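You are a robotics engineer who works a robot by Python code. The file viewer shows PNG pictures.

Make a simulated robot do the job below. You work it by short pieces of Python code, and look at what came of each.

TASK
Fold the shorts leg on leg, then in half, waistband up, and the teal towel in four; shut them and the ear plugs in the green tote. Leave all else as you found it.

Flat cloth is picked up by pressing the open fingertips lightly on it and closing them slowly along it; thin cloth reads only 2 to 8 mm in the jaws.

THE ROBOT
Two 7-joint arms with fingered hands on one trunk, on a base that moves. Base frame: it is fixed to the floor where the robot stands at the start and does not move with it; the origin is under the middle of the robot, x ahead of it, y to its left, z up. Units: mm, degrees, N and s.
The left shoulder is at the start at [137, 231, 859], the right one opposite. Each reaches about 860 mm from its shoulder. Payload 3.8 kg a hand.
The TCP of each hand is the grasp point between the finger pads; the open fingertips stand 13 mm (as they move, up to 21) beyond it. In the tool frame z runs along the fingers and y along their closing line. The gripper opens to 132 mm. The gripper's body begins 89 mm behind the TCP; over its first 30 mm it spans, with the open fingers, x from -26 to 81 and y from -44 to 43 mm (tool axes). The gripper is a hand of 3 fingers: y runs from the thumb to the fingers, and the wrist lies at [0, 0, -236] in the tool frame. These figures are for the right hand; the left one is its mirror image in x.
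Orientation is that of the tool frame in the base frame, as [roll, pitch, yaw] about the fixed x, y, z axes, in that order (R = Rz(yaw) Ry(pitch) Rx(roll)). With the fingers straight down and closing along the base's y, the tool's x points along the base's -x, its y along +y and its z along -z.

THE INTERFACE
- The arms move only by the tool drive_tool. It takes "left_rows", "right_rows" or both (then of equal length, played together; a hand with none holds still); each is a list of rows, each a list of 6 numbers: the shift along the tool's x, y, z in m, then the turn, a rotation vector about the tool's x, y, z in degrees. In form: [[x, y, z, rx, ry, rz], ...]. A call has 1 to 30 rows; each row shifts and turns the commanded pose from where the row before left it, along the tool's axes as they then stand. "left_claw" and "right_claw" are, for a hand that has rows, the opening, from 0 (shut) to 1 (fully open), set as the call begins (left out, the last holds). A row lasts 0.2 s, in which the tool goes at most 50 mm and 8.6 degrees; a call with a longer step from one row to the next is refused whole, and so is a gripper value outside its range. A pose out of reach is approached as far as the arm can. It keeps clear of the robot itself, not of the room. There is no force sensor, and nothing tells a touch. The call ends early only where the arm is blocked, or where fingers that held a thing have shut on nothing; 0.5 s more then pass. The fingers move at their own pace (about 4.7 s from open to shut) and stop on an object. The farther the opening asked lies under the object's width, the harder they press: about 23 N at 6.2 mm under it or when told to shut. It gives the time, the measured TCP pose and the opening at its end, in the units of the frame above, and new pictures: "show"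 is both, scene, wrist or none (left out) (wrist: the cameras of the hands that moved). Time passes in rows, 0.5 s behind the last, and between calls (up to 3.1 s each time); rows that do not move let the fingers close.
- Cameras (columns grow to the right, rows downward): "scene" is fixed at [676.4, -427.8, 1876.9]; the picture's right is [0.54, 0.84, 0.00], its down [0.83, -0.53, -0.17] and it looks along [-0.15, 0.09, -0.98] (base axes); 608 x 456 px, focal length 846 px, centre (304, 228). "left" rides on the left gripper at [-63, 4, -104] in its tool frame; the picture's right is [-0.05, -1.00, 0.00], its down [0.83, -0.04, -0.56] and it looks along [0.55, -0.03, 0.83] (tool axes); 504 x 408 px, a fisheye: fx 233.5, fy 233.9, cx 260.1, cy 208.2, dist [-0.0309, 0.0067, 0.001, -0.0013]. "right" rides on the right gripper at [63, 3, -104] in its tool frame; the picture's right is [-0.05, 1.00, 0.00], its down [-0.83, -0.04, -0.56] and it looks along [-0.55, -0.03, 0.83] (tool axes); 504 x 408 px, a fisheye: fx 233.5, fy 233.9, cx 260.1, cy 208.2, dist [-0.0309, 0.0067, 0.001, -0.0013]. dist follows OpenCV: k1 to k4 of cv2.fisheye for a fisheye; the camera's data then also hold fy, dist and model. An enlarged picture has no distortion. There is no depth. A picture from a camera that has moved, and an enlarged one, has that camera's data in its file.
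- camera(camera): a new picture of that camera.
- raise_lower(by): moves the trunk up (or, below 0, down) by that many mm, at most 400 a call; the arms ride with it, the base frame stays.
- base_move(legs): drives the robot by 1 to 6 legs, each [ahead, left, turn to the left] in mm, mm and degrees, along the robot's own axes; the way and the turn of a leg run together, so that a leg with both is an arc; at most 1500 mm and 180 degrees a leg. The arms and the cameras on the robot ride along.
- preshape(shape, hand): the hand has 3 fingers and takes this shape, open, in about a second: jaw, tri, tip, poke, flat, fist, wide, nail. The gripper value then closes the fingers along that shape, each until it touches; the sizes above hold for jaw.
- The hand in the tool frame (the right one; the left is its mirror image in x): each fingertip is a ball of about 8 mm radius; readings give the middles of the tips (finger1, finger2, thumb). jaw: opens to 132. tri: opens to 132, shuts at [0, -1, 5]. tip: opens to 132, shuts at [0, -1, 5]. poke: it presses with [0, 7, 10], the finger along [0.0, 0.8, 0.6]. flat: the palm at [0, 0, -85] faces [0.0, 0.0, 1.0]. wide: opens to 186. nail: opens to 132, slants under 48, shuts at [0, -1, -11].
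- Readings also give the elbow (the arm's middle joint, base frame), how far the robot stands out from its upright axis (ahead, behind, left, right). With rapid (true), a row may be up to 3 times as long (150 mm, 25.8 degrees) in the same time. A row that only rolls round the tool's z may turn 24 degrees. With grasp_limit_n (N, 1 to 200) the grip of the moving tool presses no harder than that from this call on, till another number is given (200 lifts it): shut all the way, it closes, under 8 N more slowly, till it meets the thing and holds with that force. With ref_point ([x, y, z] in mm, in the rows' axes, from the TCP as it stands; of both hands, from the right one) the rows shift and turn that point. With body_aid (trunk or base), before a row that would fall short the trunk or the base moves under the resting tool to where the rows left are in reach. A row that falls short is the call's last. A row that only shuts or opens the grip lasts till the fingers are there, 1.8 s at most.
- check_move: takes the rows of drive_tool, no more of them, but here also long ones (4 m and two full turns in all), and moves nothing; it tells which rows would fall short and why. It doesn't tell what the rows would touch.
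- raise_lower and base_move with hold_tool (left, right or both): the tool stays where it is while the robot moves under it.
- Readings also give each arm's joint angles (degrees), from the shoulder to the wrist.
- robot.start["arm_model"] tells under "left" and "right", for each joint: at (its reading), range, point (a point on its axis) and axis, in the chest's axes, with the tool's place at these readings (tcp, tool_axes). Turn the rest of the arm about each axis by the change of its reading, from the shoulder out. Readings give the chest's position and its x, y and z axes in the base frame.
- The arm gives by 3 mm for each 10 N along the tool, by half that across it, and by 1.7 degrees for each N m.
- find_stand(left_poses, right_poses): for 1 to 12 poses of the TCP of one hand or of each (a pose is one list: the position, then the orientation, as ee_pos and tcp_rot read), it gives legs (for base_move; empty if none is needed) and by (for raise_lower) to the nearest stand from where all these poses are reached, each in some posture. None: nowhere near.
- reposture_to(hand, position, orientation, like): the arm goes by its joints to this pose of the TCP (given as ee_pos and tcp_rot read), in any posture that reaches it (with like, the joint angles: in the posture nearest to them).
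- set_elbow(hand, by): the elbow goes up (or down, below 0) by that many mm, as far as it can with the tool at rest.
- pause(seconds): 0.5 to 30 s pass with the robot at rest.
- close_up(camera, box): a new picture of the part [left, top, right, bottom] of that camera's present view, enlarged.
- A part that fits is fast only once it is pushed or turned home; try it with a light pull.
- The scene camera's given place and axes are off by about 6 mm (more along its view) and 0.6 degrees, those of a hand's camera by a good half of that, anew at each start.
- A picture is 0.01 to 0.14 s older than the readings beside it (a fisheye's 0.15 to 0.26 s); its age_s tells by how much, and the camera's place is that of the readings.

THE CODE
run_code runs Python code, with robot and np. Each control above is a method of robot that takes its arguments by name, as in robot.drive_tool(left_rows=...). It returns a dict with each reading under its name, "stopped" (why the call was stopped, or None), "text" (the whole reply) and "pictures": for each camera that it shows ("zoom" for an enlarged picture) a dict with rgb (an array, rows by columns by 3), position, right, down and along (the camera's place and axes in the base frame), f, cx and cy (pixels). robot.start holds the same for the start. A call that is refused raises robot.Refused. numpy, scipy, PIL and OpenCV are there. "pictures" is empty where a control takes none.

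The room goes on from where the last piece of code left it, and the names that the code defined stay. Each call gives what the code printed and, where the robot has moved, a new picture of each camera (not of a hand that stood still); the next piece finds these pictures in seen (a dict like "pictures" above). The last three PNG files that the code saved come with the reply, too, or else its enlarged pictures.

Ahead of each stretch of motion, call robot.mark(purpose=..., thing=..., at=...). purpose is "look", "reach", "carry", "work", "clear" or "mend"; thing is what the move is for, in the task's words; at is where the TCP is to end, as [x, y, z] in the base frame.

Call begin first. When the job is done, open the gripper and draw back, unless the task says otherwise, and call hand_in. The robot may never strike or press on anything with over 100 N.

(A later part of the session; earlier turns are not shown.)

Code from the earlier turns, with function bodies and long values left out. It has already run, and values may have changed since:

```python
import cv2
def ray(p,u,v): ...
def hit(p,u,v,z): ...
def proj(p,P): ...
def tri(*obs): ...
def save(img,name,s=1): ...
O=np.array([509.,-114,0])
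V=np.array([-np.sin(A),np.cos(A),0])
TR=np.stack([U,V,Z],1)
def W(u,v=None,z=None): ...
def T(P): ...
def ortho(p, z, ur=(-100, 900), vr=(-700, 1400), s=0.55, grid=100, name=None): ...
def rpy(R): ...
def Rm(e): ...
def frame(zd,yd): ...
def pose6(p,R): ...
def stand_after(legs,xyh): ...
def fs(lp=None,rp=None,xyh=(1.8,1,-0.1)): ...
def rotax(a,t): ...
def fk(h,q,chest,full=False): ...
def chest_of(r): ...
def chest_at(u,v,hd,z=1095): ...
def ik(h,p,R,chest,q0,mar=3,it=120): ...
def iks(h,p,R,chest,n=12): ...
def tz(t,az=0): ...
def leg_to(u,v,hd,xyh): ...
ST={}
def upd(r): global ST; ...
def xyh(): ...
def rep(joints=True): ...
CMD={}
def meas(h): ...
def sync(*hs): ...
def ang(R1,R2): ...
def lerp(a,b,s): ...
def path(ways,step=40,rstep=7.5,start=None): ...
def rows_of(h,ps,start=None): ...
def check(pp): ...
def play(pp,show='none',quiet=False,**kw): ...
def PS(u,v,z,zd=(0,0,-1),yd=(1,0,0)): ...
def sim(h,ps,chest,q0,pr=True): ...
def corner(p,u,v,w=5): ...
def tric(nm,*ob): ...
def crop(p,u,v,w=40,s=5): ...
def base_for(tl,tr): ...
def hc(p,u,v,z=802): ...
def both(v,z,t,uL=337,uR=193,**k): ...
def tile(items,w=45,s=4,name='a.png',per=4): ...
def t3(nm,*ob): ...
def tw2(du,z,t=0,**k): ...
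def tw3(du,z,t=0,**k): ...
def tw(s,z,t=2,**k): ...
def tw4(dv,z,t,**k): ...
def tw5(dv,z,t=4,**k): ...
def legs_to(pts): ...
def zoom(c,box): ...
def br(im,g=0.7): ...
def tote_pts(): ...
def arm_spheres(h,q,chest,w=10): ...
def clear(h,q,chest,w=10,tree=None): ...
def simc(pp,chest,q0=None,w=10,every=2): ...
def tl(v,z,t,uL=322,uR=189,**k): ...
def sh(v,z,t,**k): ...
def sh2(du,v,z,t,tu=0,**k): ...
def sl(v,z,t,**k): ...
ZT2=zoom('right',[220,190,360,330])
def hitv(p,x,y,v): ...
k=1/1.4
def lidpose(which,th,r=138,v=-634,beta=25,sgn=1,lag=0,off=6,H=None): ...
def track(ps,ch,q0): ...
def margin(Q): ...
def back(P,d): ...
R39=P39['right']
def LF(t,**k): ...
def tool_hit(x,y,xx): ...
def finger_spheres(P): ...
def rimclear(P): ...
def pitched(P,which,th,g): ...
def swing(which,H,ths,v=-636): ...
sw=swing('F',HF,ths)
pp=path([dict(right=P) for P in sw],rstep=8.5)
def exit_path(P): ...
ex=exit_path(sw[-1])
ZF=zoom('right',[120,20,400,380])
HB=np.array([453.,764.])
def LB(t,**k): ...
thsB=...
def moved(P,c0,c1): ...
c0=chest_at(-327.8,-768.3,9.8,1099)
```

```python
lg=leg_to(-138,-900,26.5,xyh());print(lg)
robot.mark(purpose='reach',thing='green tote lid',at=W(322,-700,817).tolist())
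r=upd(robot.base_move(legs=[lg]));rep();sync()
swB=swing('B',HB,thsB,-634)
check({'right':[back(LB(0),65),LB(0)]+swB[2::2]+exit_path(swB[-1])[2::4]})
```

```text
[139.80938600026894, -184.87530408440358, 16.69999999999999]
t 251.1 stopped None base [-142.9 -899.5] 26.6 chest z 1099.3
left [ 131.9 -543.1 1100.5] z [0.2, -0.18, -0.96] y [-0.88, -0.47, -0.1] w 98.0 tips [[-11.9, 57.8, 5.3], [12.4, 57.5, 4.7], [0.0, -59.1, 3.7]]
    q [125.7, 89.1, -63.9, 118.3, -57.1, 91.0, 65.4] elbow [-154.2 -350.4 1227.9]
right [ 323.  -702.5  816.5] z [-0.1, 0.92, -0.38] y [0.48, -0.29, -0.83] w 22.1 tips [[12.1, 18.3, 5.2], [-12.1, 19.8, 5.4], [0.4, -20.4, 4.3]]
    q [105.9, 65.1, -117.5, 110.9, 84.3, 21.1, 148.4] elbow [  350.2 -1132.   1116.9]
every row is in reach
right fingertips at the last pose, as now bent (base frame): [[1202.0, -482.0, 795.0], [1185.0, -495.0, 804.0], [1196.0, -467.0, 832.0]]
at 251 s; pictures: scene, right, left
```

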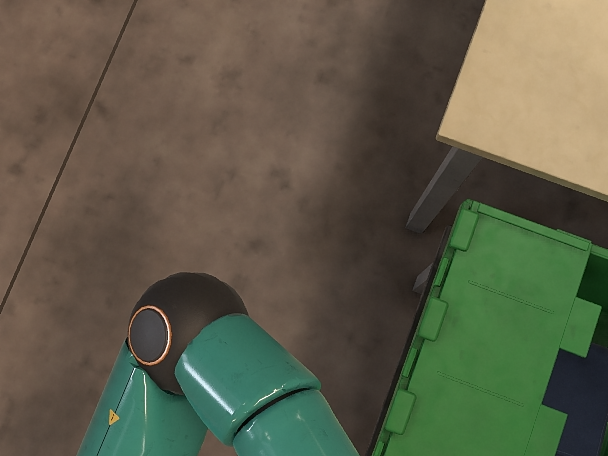

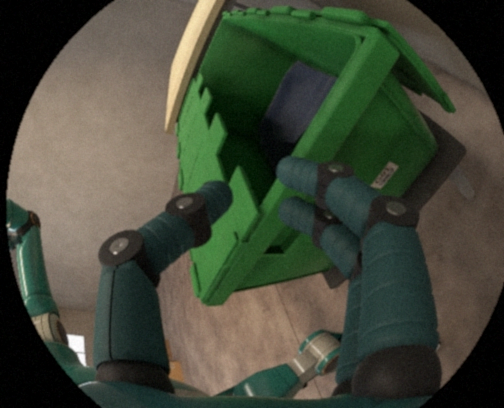

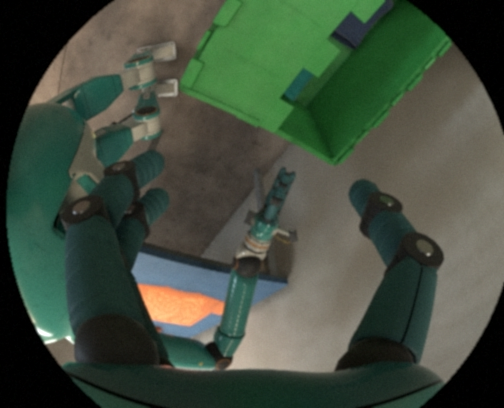

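```python
ZB0=zoom('right',[330,0,480,150])
pre=back(LB(0),65);midp=lerp(CMD['right'],pre,0.5);midp=(midp[0]-V*18,midp[1])
pp=path([dict(right=midp),dict(right=pre)],step=30)
robot.mark(purpose='reach',thing='green tote lid',at=LB(0)[0].tolist())
r=play(pp,show='wrist');rep()
Z40=zoom('right',[170,60,350,240]);Z40b=zoom('right',[170,220,350,400]);save(br(np.hstack([ZB0['rgb'],Z40['rgb'],Z40b['rgb']])),'b.png')
```

```text
right err [-0.1  0.3  0.3] 0.2
t 253.7 stopped None base [-142.7 -899.7] 26.6 chest z 1099.5
left [ 131.7 -543.1 1100.6] z [0.2, -0.18, -0.96] y [-0.88, -0.47, -0.1] w 98.0 tips [[-11.9, 57.8, 5.3], [12.4, 57.5, 4.7], [0.0, -59.1, 3.7]]
    q [125.6, 89.1, -64.0, 118.3, -57.1, 91.0, 65.4] elbow [-154.2 -350.4 1227.9]
right [ 457.9 -690.   656.8] z [0.0, 0.87, -0.5] y [1.0, 0.0, 0.0] w 22.1 tips [[12.1, 18.3, 5.2], [-12.1, 19.8, 5.4], [0.4, -20.4, 4.3]]
    q [92.9, 42.1, -121.5, 60.6, 55.8, 32.3, 123.7] elbow [  340.7 -1039.1  1009. ]
at 254 s; pictures: scene, right, b.png
```

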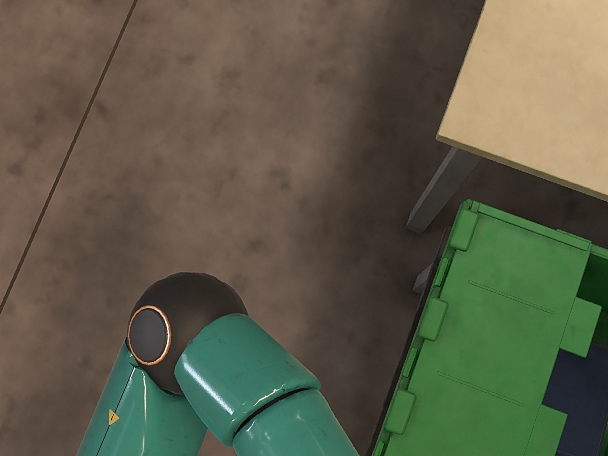

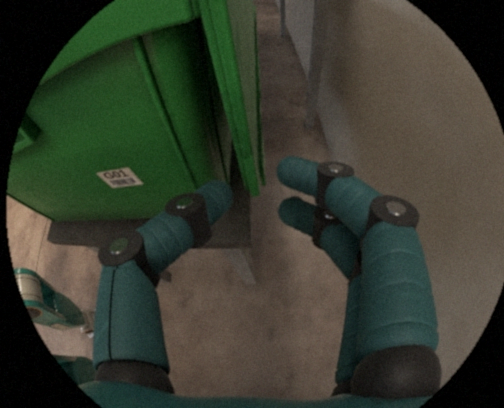

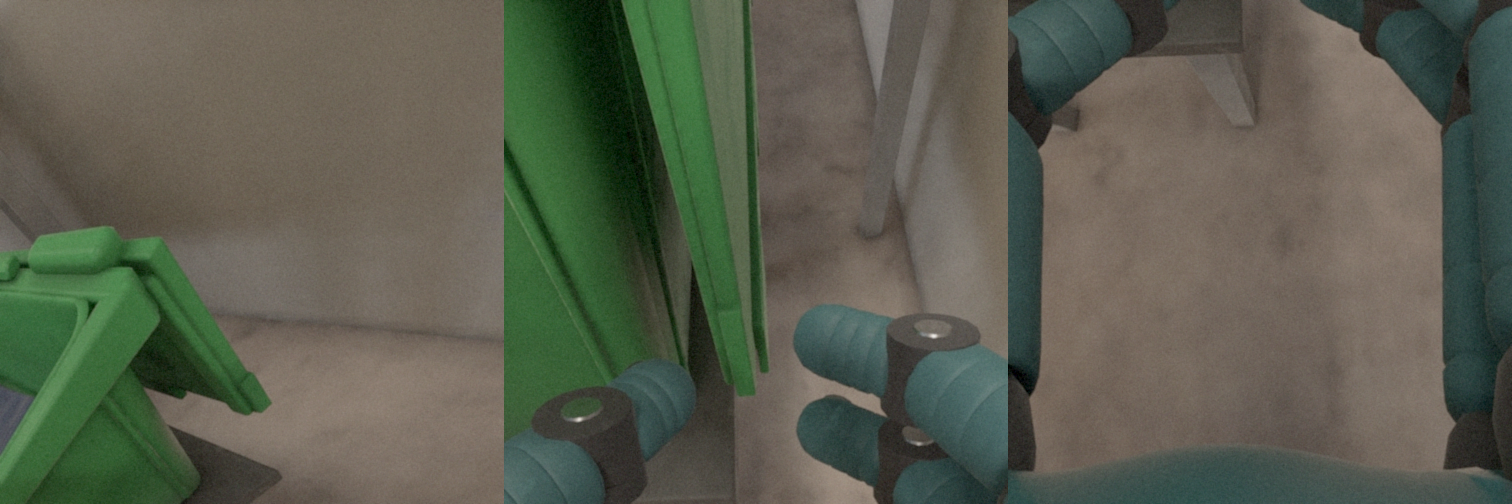

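```python
t3('bottom corner',(Z40,251,394),(ZB0,271,404))
t3('step',(Z40,236,311),(ZB0,252,374))
t3('rim low corner',(r['pictures']['right'],198,16),(ZB0,160,316))
for v in (-645,-650): print([hitv(Z40,x,y,v) for x,y in [(234,394),(251,394),(215,311),(236,311),(152,0),(188,0)]])
print('top',hitv(ZB0,163,238,-646),'knuckle',hitv(ZB0,112,240,-632))
```

```text
bottom corner [ 456.6 -669.6  622.4] [0.8 0.8]
step [ 455.1 -668.4  662.7] [1.3 1.3]
rim low corner [ 441.1 -661.   742.2] [1.8 1.8]
[array([ 448. , -645. ,  577.6]), array([ 455., -645.,  577.]), array([ 445.9, -645. ,  631.8]), array([ 452.6, -645. ,  631.3]), array([ 444.1, -645. ,  716.2]), array([ 450.2, -645. ,  715.8])]
[array([ 448.6, -650. ,  586.5]), array([ 455.3, -650. ,  585.9]), array([ 446.6, -650. ,  638. ]), array([ 453. , -650. ,  637.6]), array([ 444.8, -650. ,  718.4]), array([ 450.7, -650. ,  718.1])]
top [ 461.5 -646.   753.9] knuckle [ 455.6 -632.   765.2]
at 254 s; pictures: none, as the robot has not moved
```

```python
t3('bottom corner',(Z40,251,394),(ZT2,(905-706)*k,295*k))
t3('step',(Z40,236,311),(ZT2,(947-706)*k,350*k))
R40=r['pictures']['right']
t3('rim low corner',(R40,198,16),(ZT2,(1052-706)*k,463*k))
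t3('label',(R40,120,178),(ZT2,(938-706)*k,122*k))
t3('label2',(R40,120,178),(R39,30,180))
print('stand corner',T(hit(R40,250,246,497)))
Lz=zoom('left',[260,110,380,230]);save(br(Lz['rgb']),'a.png',1.4)
p,R=meas('right')
for t in ST['right_fingertips']: print(T(p+R@t),proj(Lz,p+R@t)*1.4)
```

```text
bottom corner [ 455.4 -652.5  591.3] [0.4 0.4]
step [ 453.2 -654.1  641.9] [0.5 0.5]
rim low corner [ 437.9 -655.8  738.4] [1.3 1.3]
label [ 323.8 -636.1  610.5] [0.1 0.1]
label2 [ 326.3 -638.   613.8] [0.6 0.6]
stand corner [ 439.5 -667.7  497. ]
[ 476.1 -679.4  664.7] [331.6 311.5]
[ 477.7 -691.4  643.7] [309.2 306.3]
[ 437.5 -686.1  654.9] [267.8 282.7]
at 254 s; pictures: a.png
```

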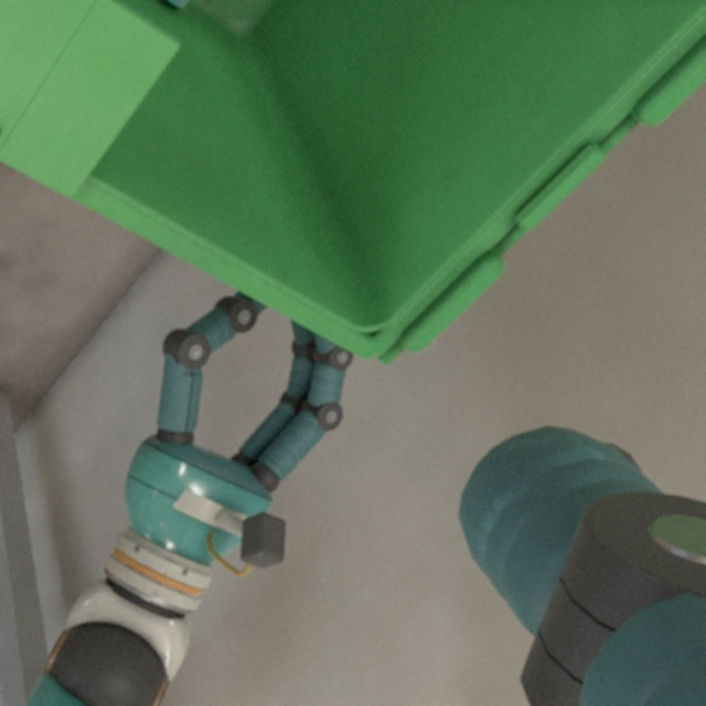

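```python
def HBt(t): return np.array([np.interp(t,[0,150],[444,449]),764.])
def swingB(ths,v=-637): return [swing('B',HBt(t),[t],v)[0] for t in ths]
B0=swingB([0])[0]
pp=path([dict(right=back(B0,38),step=15),dict(right=B0,step=10)])
robot.mark(purpose='reach',thing='green tote lid',at=B0[0].tolist())
r=play(pp,show='wrist');rep(False);save(br(r['pictures']['right']['rgb']),'a.png',1.5)
if np.linalg.norm(meas('right')[0]-CMD['right'][0])<2.5:
    robot.mark(purpose='work',thing='green tote lid',at=swingB([246])[0][0].tolist())
    r=play({'right':swingB([3,7,12,18,25,32.5,40,47.5,55,62.5,70,77,84,90])},show='wrist');rep()
    save(br(zoom('left',[250,80,450,260])['rgb']),'b.png',1.4)
```

```text
right err [ 1.1 -1.5  0.2] 0.3
t 255.5 stopped None base [-142.7 -899.7] 26.6 chest z 1099.5
left [ 131.9 -543.4 1100.6] z [0.2, -0.18, -0.96] y [-0.88, -0.47, -0.1] w 98.0 tips [[-11.9, 57.8, 5.3], [12.4, 57.5, 4.7], [0.0, -59.1, 3.7]]
right [ 450.1 -638.5  624.2] z [0.0, 0.87, -0.5] y [1.0, -0.0, 0.0] w 21.8 tips [[12.1, 18.3, 5.2], [-12.1, 19.8, 5.4], [0.1, -18.2, 3.2]]
right err [ 0.8  0.2 -0.3] 0.4
t 258.8 stopped None base [-142.7 -899.7] 26.6 chest z 1099.1
left [ 131.8 -542.9 1100.5] z [0.2, -0.18, -0.96] y [-0.88, -0.47, -0.1] w 98.0 tips [[-11.9, 57.8, 5.3], [12.4, 57.5, 4.7], [0.0, -59.1, 3.7]]
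    q [125.7, 89.1, -63.9, 118.3, -57.1, 91.0, 65.4] elbow [-154.2 -350.4 1227.9]
right [ 587.8 -636.8  768.7] z [0.5, 0.87, -0.01] y [-0.0, 0.01, 1.0] w 21.4 tips [[12.1, 18.3, 5.2], [-12.1, 19.8, 5.4], [0.1, -20.7, 5.0]]
    q [73.6, 33.5, -67.8, 45.4, 59.8, 28.2, 9.6] elbow [  298.4 -1036.9   919. ]
at 259 s; pictures: scene, right, a.png, b.png
```

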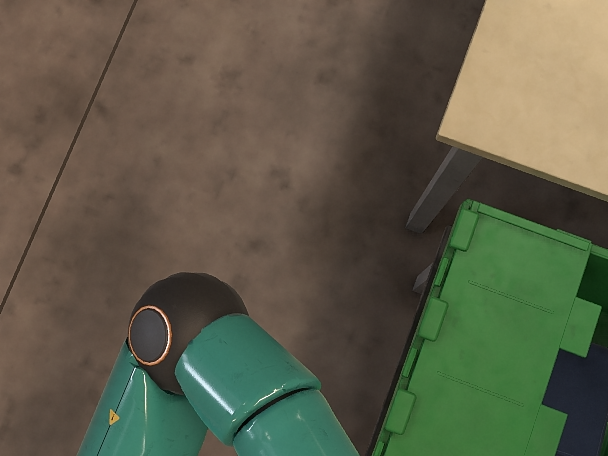

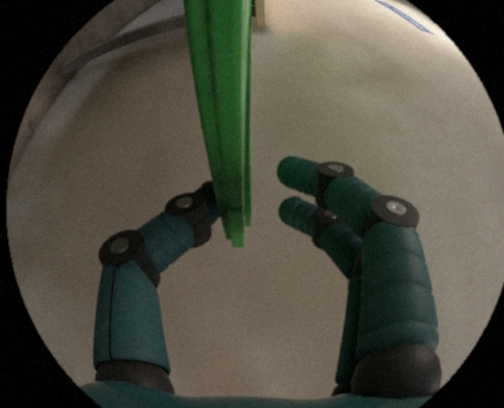

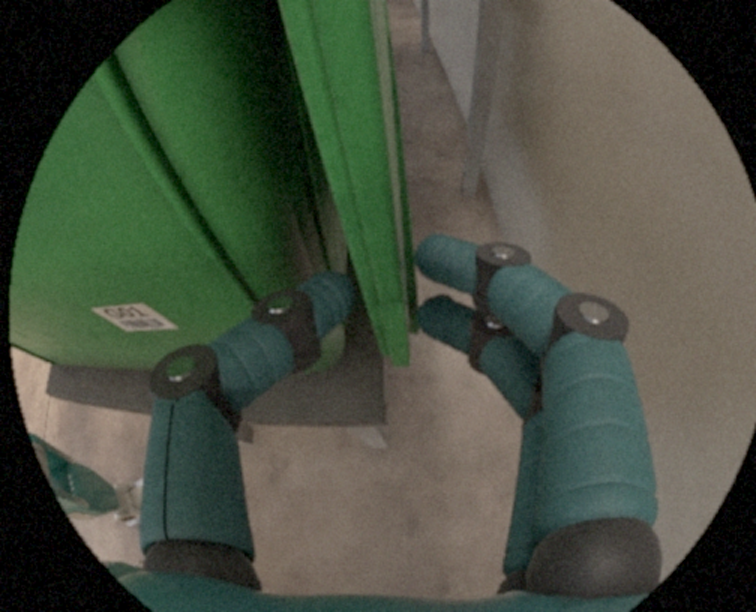

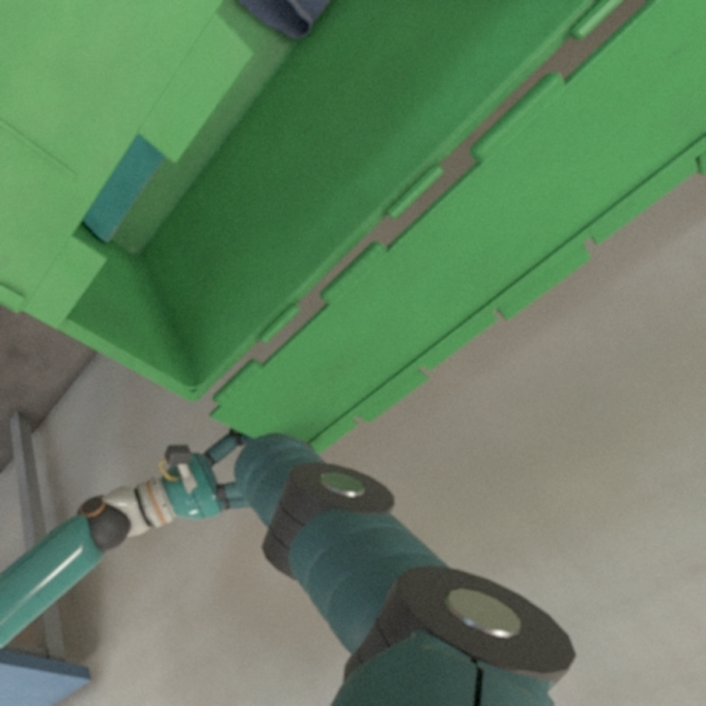

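```python
Za=zoom('left',[330,110,420,200]);Zb=zoom('right',[190,120,300,260]);save(br(np.hstack([Za['rgb'],Zb['rgb']]),0.8),'b.png',1.4)
Lc=robot.camera(camera='left')['pictures']['left']
save(br(ortho(Lc,760,ur=(0,720),vr=(-720,0),s=1.3,grid=50),0.8),'a.png')
```

```text
at 259 s; pictures: b.png, a.png
```

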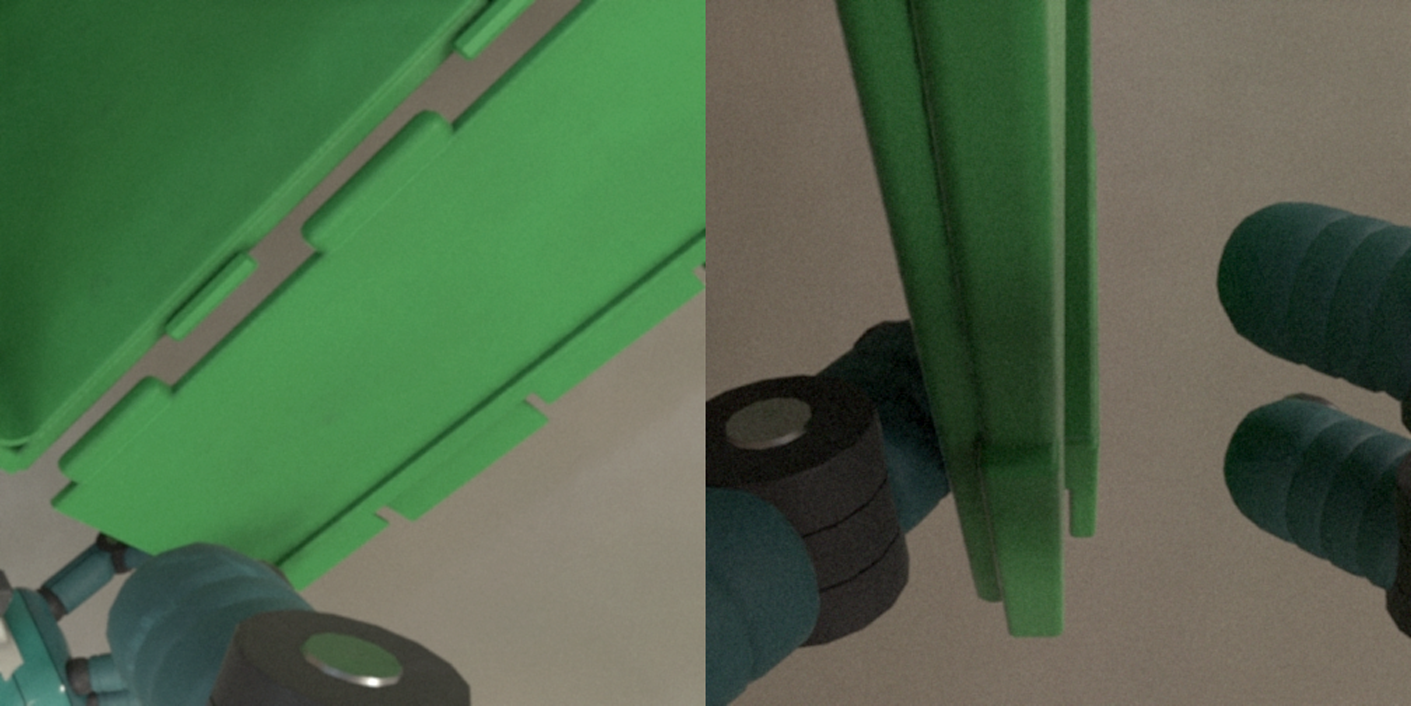

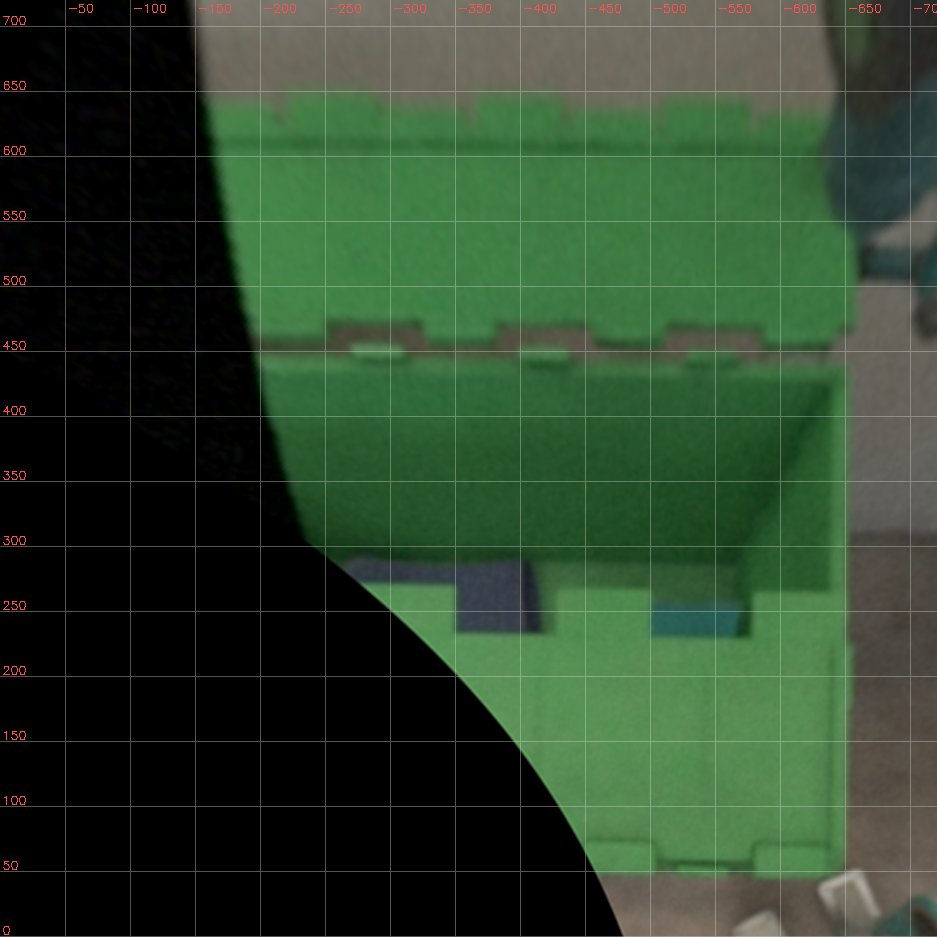

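```python
r=play({'right':swingB([96,103,110.5,118,125.5,133,140.5,148,155,161,166])},show='wrist');rep()
Lc=robot.camera(camera='left')['pictures']['left']
Za=zoom('left',[370,40,500,200]);save(br(np.hstack([Za['rgb'][:408],Lc['rgb']]),0.8),'b.png',1.4)
```

```text
right err [-0.1  0.3 -0.2] 0.2
t 261.5 stopped None base [-142.7 -899.7] 26.6 chest z 1099.1
left [ 131.7 -543.1 1100.5] z [0.2, -0.18, -0.96] y [-0.88, -0.47, -0.1] w 98.0 tips [[-11.9, 57.8, 5.3], [12.4, 57.5, 4.7], [0.0, -59.1, 3.7]]
    q [125.7, 89.1, -63.9, 118.3, -57.1, 91.0, 65.4] elbow [-154.2 -350.4 1227.9]
right [ 477.9 -636.7  900.9] z [0.12, 0.87, 0.48] y [-0.97, 0.0, 0.24] w 20.2 tips [[12.1, 18.3, 5.2], [-12.1, 19.8, 5.4], [0.3, -20.2, 4.7]]
    q [69.4, 37.1, -61.3, 58.2, 41.7, 54.9, -50.9] elbow [  297.4 -1066.4   913.1]
at 261 s; pictures: scene, right, b.png
```

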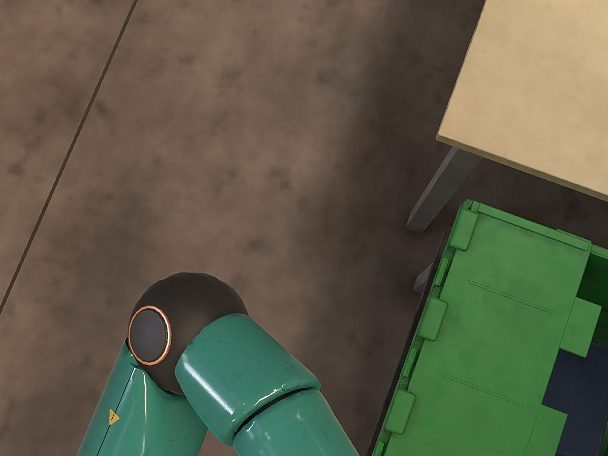

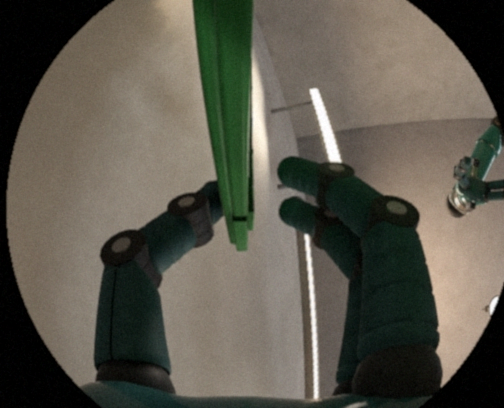

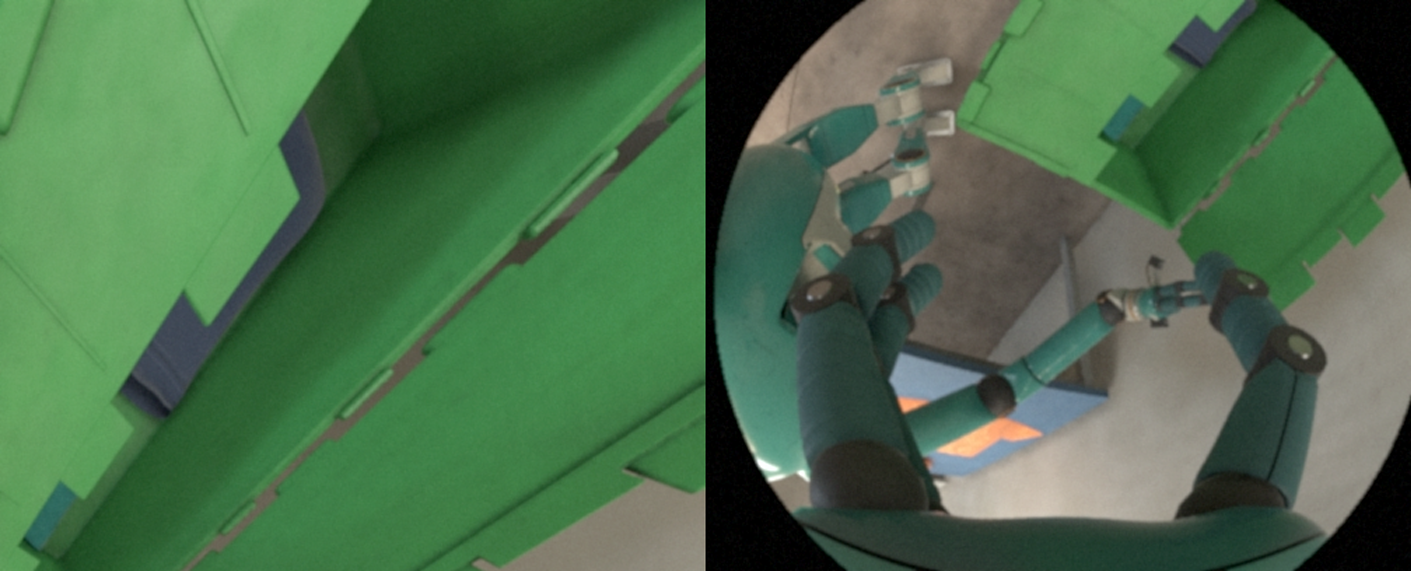

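```python
Za=zoom('left',[395,115,500,230]);Zb=zoom('right',[200,170,280,260]);save(br(np.hstack([Za['rgb'],Zb['rgb']]),0.7),'b.png',1.4)
# project on the flap's plane
th=np.radians(162);er=np.array([np.sin(th),0,-np.cos(th)]);Hh=np.array([450,0,764.])
rs=np.arange(250,-20,-.5);vs=np.arange(-330,-680,-.5);rr,vv=np.meshgrid(rs,vs,indexing='ij')
Pt=Hh+rr[...,None]*er+vv[...,None]*np.array([0,1,0]);Pw=O+Pt@TR.T
ims=[]
for p in (Lc,Za):
    q=proj(p,Pw).astype(np.float32);im=cv2.remap(p['rgb'],q[...,0].copy(),q[...,1].copy(),cv2.INTER_CUBIC)
    for r_ in range(0,250,20): y=int((250-r_)*2);cv2.putText(im,str(r_),(0,y),0,.4,(255,255,0),1);cv2.line(im,(28,y),(40,y),(255,255,0),1)
    for v_ in range(-350,-680,-50): x=int((-330-v_)*2);cv2.putText(im,str(v_),(x-15,12),0,.4,(255,255,0),1)
    ims.append(im)
save(br(np.hstack(ims),0.7),'a.png')
```

```text
at 261 s; pictures: b.png, a.png
```

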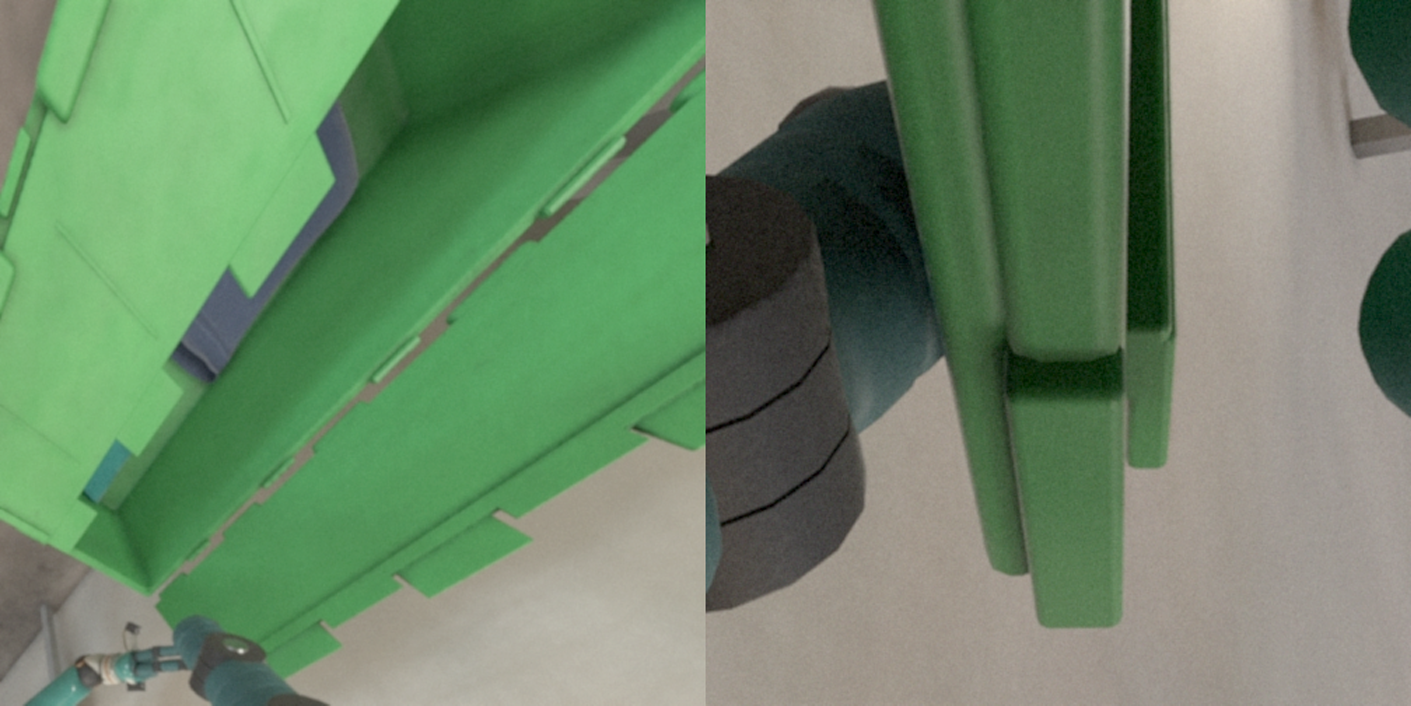

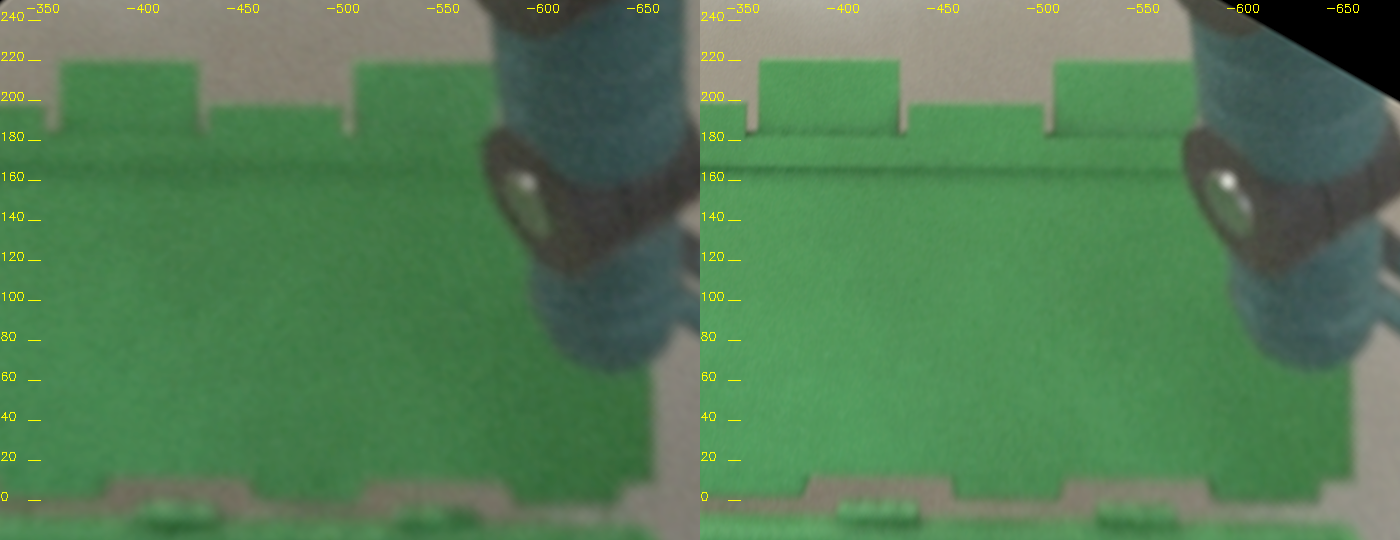

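```python
VT=-466
def hook(u,z,tau,v=None):
    R=frame(tz(-tau),(-1,0,0));return (W(u,VT if v is None else v,z)-R@np.array([0,-37,3.7]),R)
HL=np.array([45.,766.])
def lift(a,u0=248,z0=746,tau0=35):
    t=np.radians(a);d=np.array([u0,z0])-HL;c=HL+np.array([d[0]*np.cos(t)-d[1]*np.sin(t),d[0]*np.sin(t)+d[1]*np.cos(t)])
    return hook(c[0],c[1],tau0-0.85*a)
wa=[dict(left=hook(292,860,30)),dict(left=hook(292,800,35)),dict(left=hook(290,746,35)),dict(left=lift(0))]+[dict(left=lift(a)) for a in (10,20,30,40,50)]
sync('left');pp=path(wa);check({'left':[w['left'] for w in wa]})
simc(pp,chest_of(ST),w=56,every=3);
# room for the back flap's swing with the front held at 50 degrees
q=ik('left',*lift(50),chest_of(ST),ST['left_joint angles'])[0]
print(min((round(np.hypot(T(s[0])[0]-450,T(s[0])[2]-764)-s[1]-222),s[2]) for s in arm_spheres('left',q,chest_of(ST),56)))
```

```text
every row is in reach
left fingertips at the last pose, as now bent (base frame): [[863.0, -416.0, 895.0], [877.0, -435.0, 895.0], [962.0, -355.0, 911.0]]
l 0 [ 150.3 -532.1 1069.2] [123  84 -67 113 -59  93  59] 0 elb [-124. -351. 1219.] (291, 'tip')
l 3 [ 206.  -499.   975.5] [116  66 -76  90 -66 102  38] 0 elb [ -24. -374. 1178.] (231, 'tip')
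l 6 [ 261.8 -466.   881.7] [112  40 -88  50 -75 112   8] 0 elb [  83. -457. 1121.] (154, 'thumb')
l 9 [ 262.8 -466.   797.3] [106  27 -92  30 -78 110  -3] 0 elb [ 110. -507. 1061.] (99, 'thumb')
l 12 [ 219.8 -466.   770.3] [102  39 -91  53 -76 105   9] 0 elb [  73. -449. 1062.] (119, 'tip')
l 15 [ 212.7 -466.   816.5] [106  54 -87  78 -77  96  20] 0 elb [  21. -394. 1109.] (123, 'tip')
l 18 [ 194.9 -466.   859.9] [107  68 -84  98 -80  88  27] 0 elb [ -41. -359. 1143.] (130, 'tip')
l 21 [ 165.  -466.   896.5] [108  83 -80 116 -83  80  31] 0 elb [-116. -338. 1167.] (134, 'tip')
l 22 [ 153.6 -466.   907.5] [107  88 -79 122 -84  76  32] 0 elb [-144. -335. 1174.] (137, 'tip')
(67, 'tip')
at 261 s; pictures: scene
```

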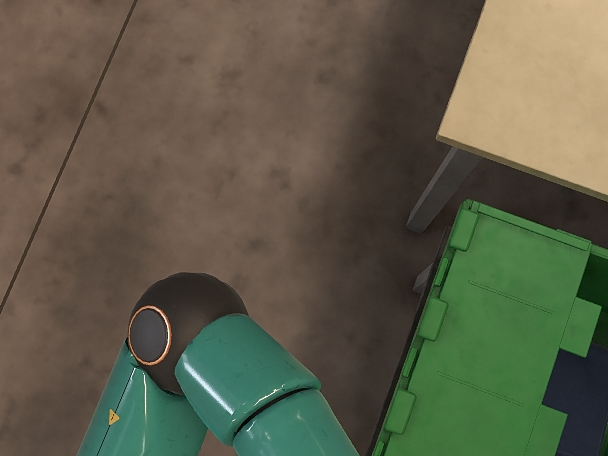

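```python
robot.mark(purpose='mend',thing='green tote lid',at=lift(0)[0].tolist())
r=play(path([dict(left=hook(288,860,29)),dict(left=hook(288,790,34),step=24)]),show='wrist',left_claw=0.42);rep()
L41=r['pictures']['left'];Z41=zoom('left',[170,70,390,290]);save(br(Z41['rgb'],0.8),'b.png',1.5)
save(br(ortho(L41,772,ur=(100,400),vr=(-680,-330),s=2.5,grid=50),0.8),'a.png')
```

```text
left err [-0.  -0.4 -0.1] 0.2
t 264.0 stopped None base [-142.7 -899.7] 26.6 chest z 1100.1
left [ 259.4 -466.4  813.7] z [-0.56, -0.0, -0.83] y [-0.83, 0.0, 0.56] w 53.9 tips [[-11.6, 36.4, 4.4], [11.6, 35.2, 5.4], [0.4, -36.6, 5.0]]
    q [107.9, 31.6, -94.9, 37.9, -73.2, 108.6, 1.2] elbow [ 102.3 -487.9 1081.1]
right [ 478.2 -636.4  901.1] z [0.12, 0.87, 0.48] y [-0.97, 0.0, 0.25] w 22.9 tips [[12.1, 18.3, 5.2], [-12.1, 19.8, 5.4], [0.3, -21.2, 4.0]]
    q [69.4, 36.9, -61.4, 57.8, 41.6, 55.1, -50.7] elbow [  296.5 -1065.6   912.9]
at 264 s; pictures: scene, left, b.png, a.png
```

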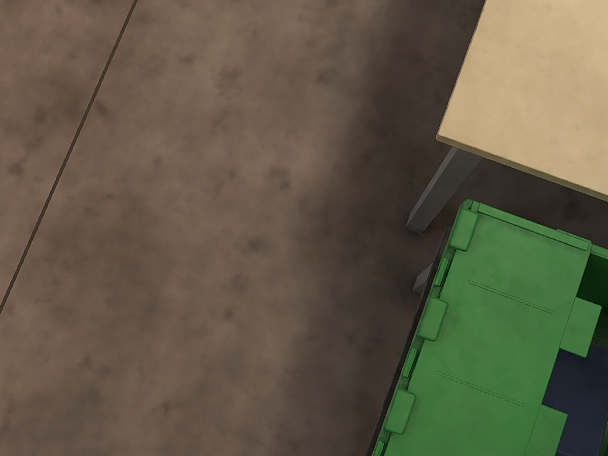

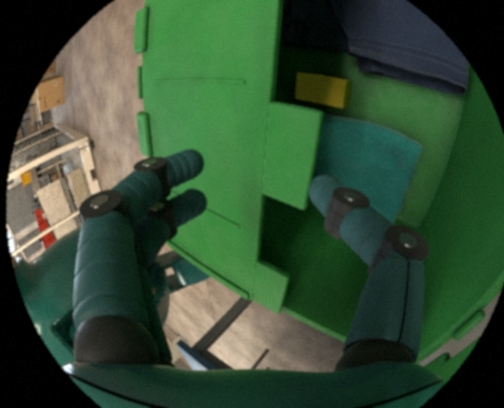

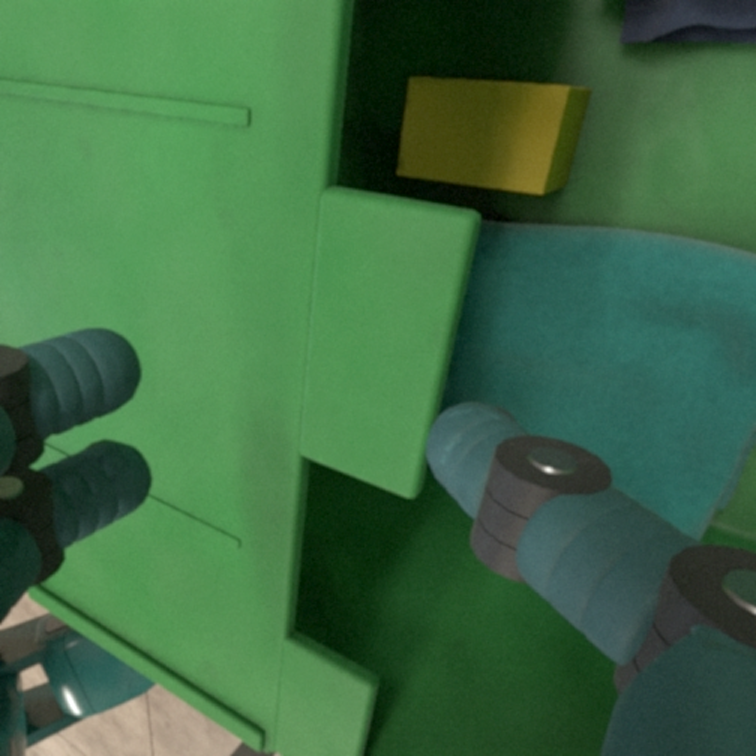

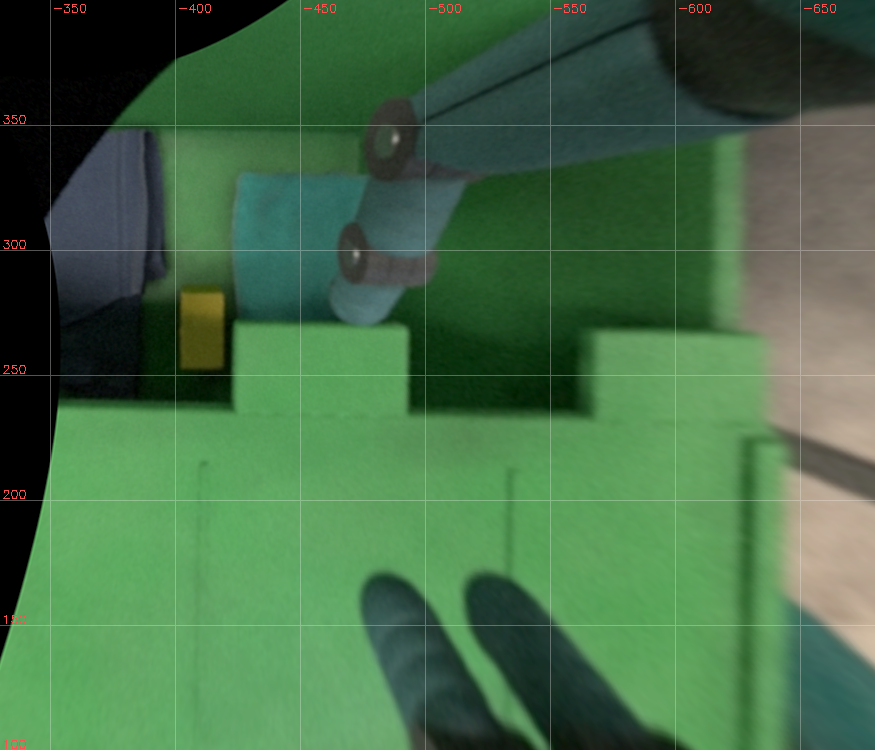

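```python
VT=-461
def lift(a,u0=249,z0=745,tau0=35):
    t=np.radians(a);d=np.array([u0,z0])-HL;c=HL+np.array([d[0]*np.cos(t)-d[1]*np.sin(t),d[0]*np.sin(t)+d[1]*np.cos(t)])
    return hook(c[0],c[1],tau0-0.85*a)
pp=path([dict(left=hook(286,762,35),step=15),dict(left=hook(278,747,35),step=12),dict(left=lift(0),step=11)]+[dict(left=lift(a)) for a in (2,4.5,8,13,19,25,31,37,42)])
check(pp)
robot.mark(purpose='mend',thing='green tote lid',at=lift(42)[0].tolist())
r=play(pp,show='wrist');rep()
Rc=robot.camera(camera='right')['pictures']['right'];save(br(np.hstack([r['pictures']['left']['rgb'],Rc['rgb']]),0.8),'b.png',1.4)
```

```text
every row is in reach
left fingertips at the last pose, as now bent (base frame): [[892.0, -387.0, 885.0], [908.0, -405.0, 885.0], [957.0, -353.0, 886.0]]
left err [0.2 0.  0.4] 0.2
t 267.6 stopped None base [-142.7 -899.7] 26.6 chest z 1100.1
left [ 173.8 -461.   890.5] z [0.01, 0.0, -1.0] y [-1.0, 0.0, -0.01] w 53.2 tips [[-11.6, 36.4, 4.4], [11.6, 35.2, 5.4], [-0.2, -35.5, 4.5]]
    q [112.1, 79.7, -86.4, 112.0, -81.0, 79.1, 29.4] elbow [ -99.6 -343.4 1176.1]
right [ 478.  -636.4  900.9] z [0.12, 0.87, 0.48] y [-0.97, -0.0, 0.25] w 22.9 tips [[12.1, 18.3, 5.2], [-12.1, 19.8, 5.4], [0.3, -21.2, 4.0]]
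    q [69.4, 36.9, -61.5, 57.7, 41.6, 55.2, -50.6] elbow [  296.9 -1064.9   914.1]
at 268 s; pictures: scene, left, b.png
```

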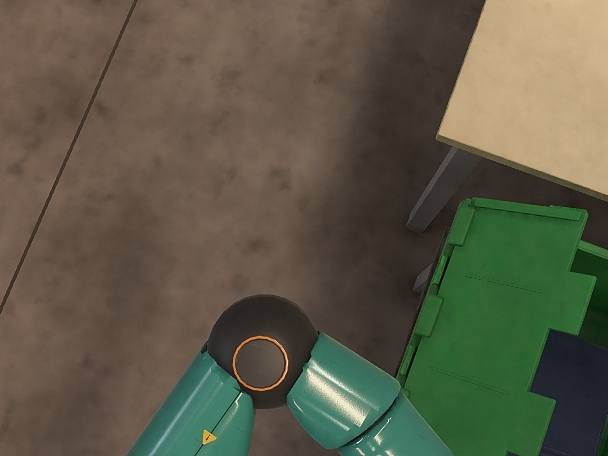

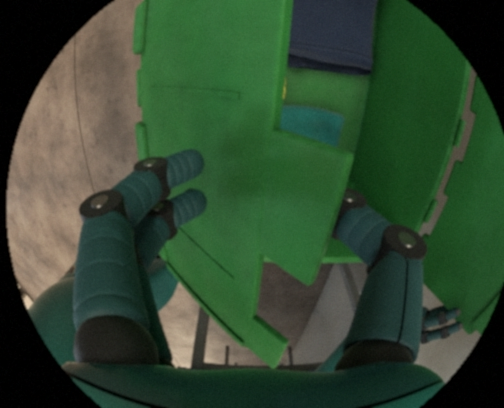

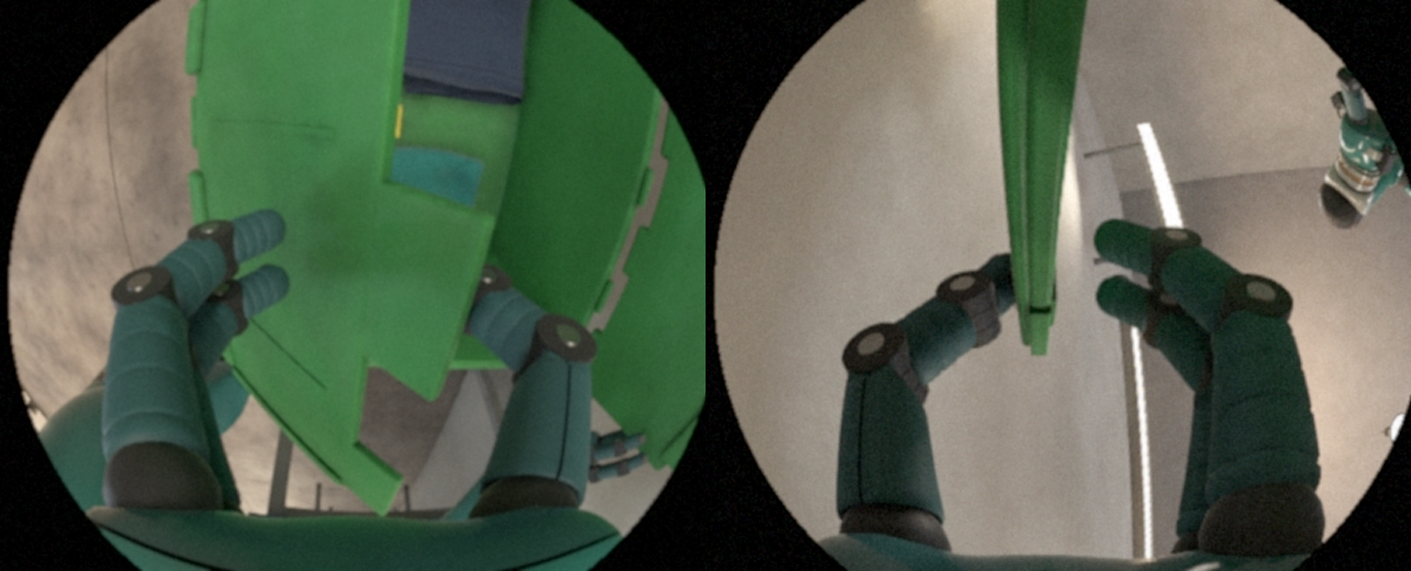

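```python
swB=swingB([171,176,181,186,191,196,202,208,214,220,226,232,237,242,246]);exB=exit_path(swB[-1])
print([rimclear(P) for P in swB[-3:]+exB])
check({'right':swB+exB})
robot.mark(purpose='work',thing='green tote lid',at=swB[-1][0].tolist())
r=play(path([dict(right=P) for P in swB],rstep=8.5),show='wrist');rep()
```

```text
[27.7, 18.4, 10.1, 6.4, 4.6, 3.3, 2.0, 1.7, 1.8, 3.4, 7.6, 15.6, 33.2, 60.2]
every row is in reach
right fingertips at the last pose, as now bent (base frame): [[1201.0, -486.0, 795.0], [1184.0, -500.0, 805.0], [1194.0, -472.0, 833.0]]
right err [ 0.2  0.7 -0.5] 0.2
t 271.2 stopped None base [-142.7 -899.7] 26.6 chest z 1100.2
left [ 173.8 -461.2  890.1] z [0.01, 0.0, -1.0] y [-1.0, 0.0, -0.01] w 55.4 tips [[-11.6, 36.4, 4.4], [11.6, 35.2, 5.4], [-0.3, -37.3, 4.5]]
    q [112.1, 79.6, -86.5, 111.9, -80.9, 79.2, 29.3] elbow [ -98.9 -343.9 1175.9]
right [ 319.4 -627.8  816.2] z [-0.17, 0.91, -0.39] y [-0.37, -0.43, -0.83] w 22.6 tips [[12.1, 18.3, 5.2], [-11.2, 20.2, 5.6], [0.3, -21.2, 4.0]]
    q [89.4, 56.4, -88.7, 99.7, 0.3, 6.9, -81.4] elbow [  347.9 -1110.2  1040.1]
at 271 s; pictures: scene, right
```

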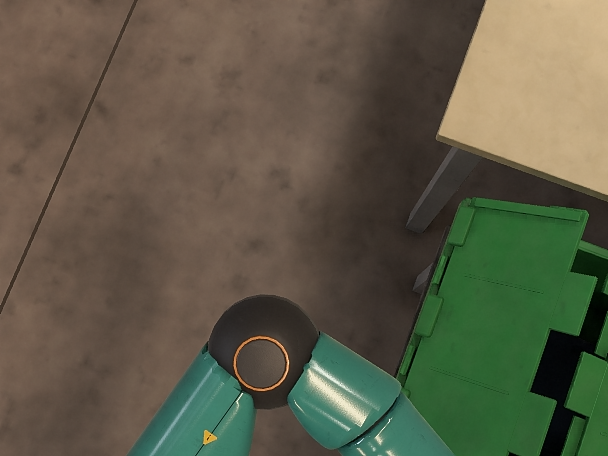

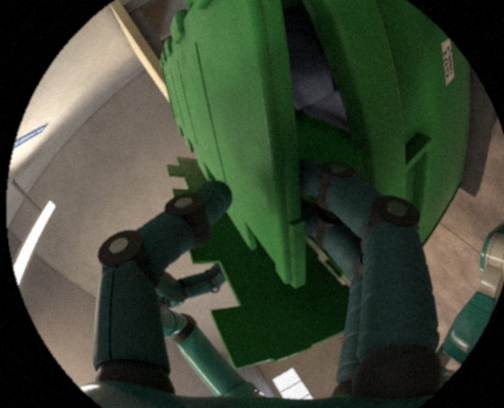

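```python
exB2=exB+[(exB[-1][0]+W(-8,-30,8)-O,exB[-1][1])]
robot.mark(purpose='clear',thing='green tote lid',at=exB2[-1][0].tolist())
r=play({'right':exB2},show='wrist');save(br(r['pictures']['right']['rgb'],0.8),'a.png',1.4)
robot.mark(purpose='work',thing='green tote lid',at=lift(13)[0].tolist())
r=play(path([dict(left=lift(a)) for a in (38,33,27,21,16,13)]),show='wrist');rep()
Zr=zoom('right',[150,130,370,350]);save(br(Zr['rgb'],0.8),'b.png',1.4)
```

```text
right err [-0.6  0.   0.6] 0.3
left err [ 0.2 -0.1  0.2] 0.2
t 275.8 stopped None base [-142.7 -899.7] 26.6 chest z 1100.3
left [ 216.4 -461.1  810. ] z [-0.4, -0.0, -0.91] y [-0.91, 0.0, 0.4] w 55.0 tips [[-11.6, 36.4, 4.4], [11.6, 35.2, 5.4], [-0.4, -37.1, 3.6]]
    q [107.1, 52.1, -92.1, 74.2, -74.6, 94.9, 16.7] elbow [  31.6 -402.5 1113. ]
right [ 311.  -742.7  825.4] z [-0.17, 0.91, -0.39] y [-0.37, -0.43, -0.83] w 22.2 tips [[12.1, 18.3, 5.2], [-11.9, 18.4, 5.9], [0.3, -21.2, 4.0]]
    q [78.5, 75.0, -82.6, 114.1, -2.5, 11.5, -84.6] elbow [  318.6 -1217.4  1058. ]
at 276 s; pictures: scene, right, left, a.png, b.png
```

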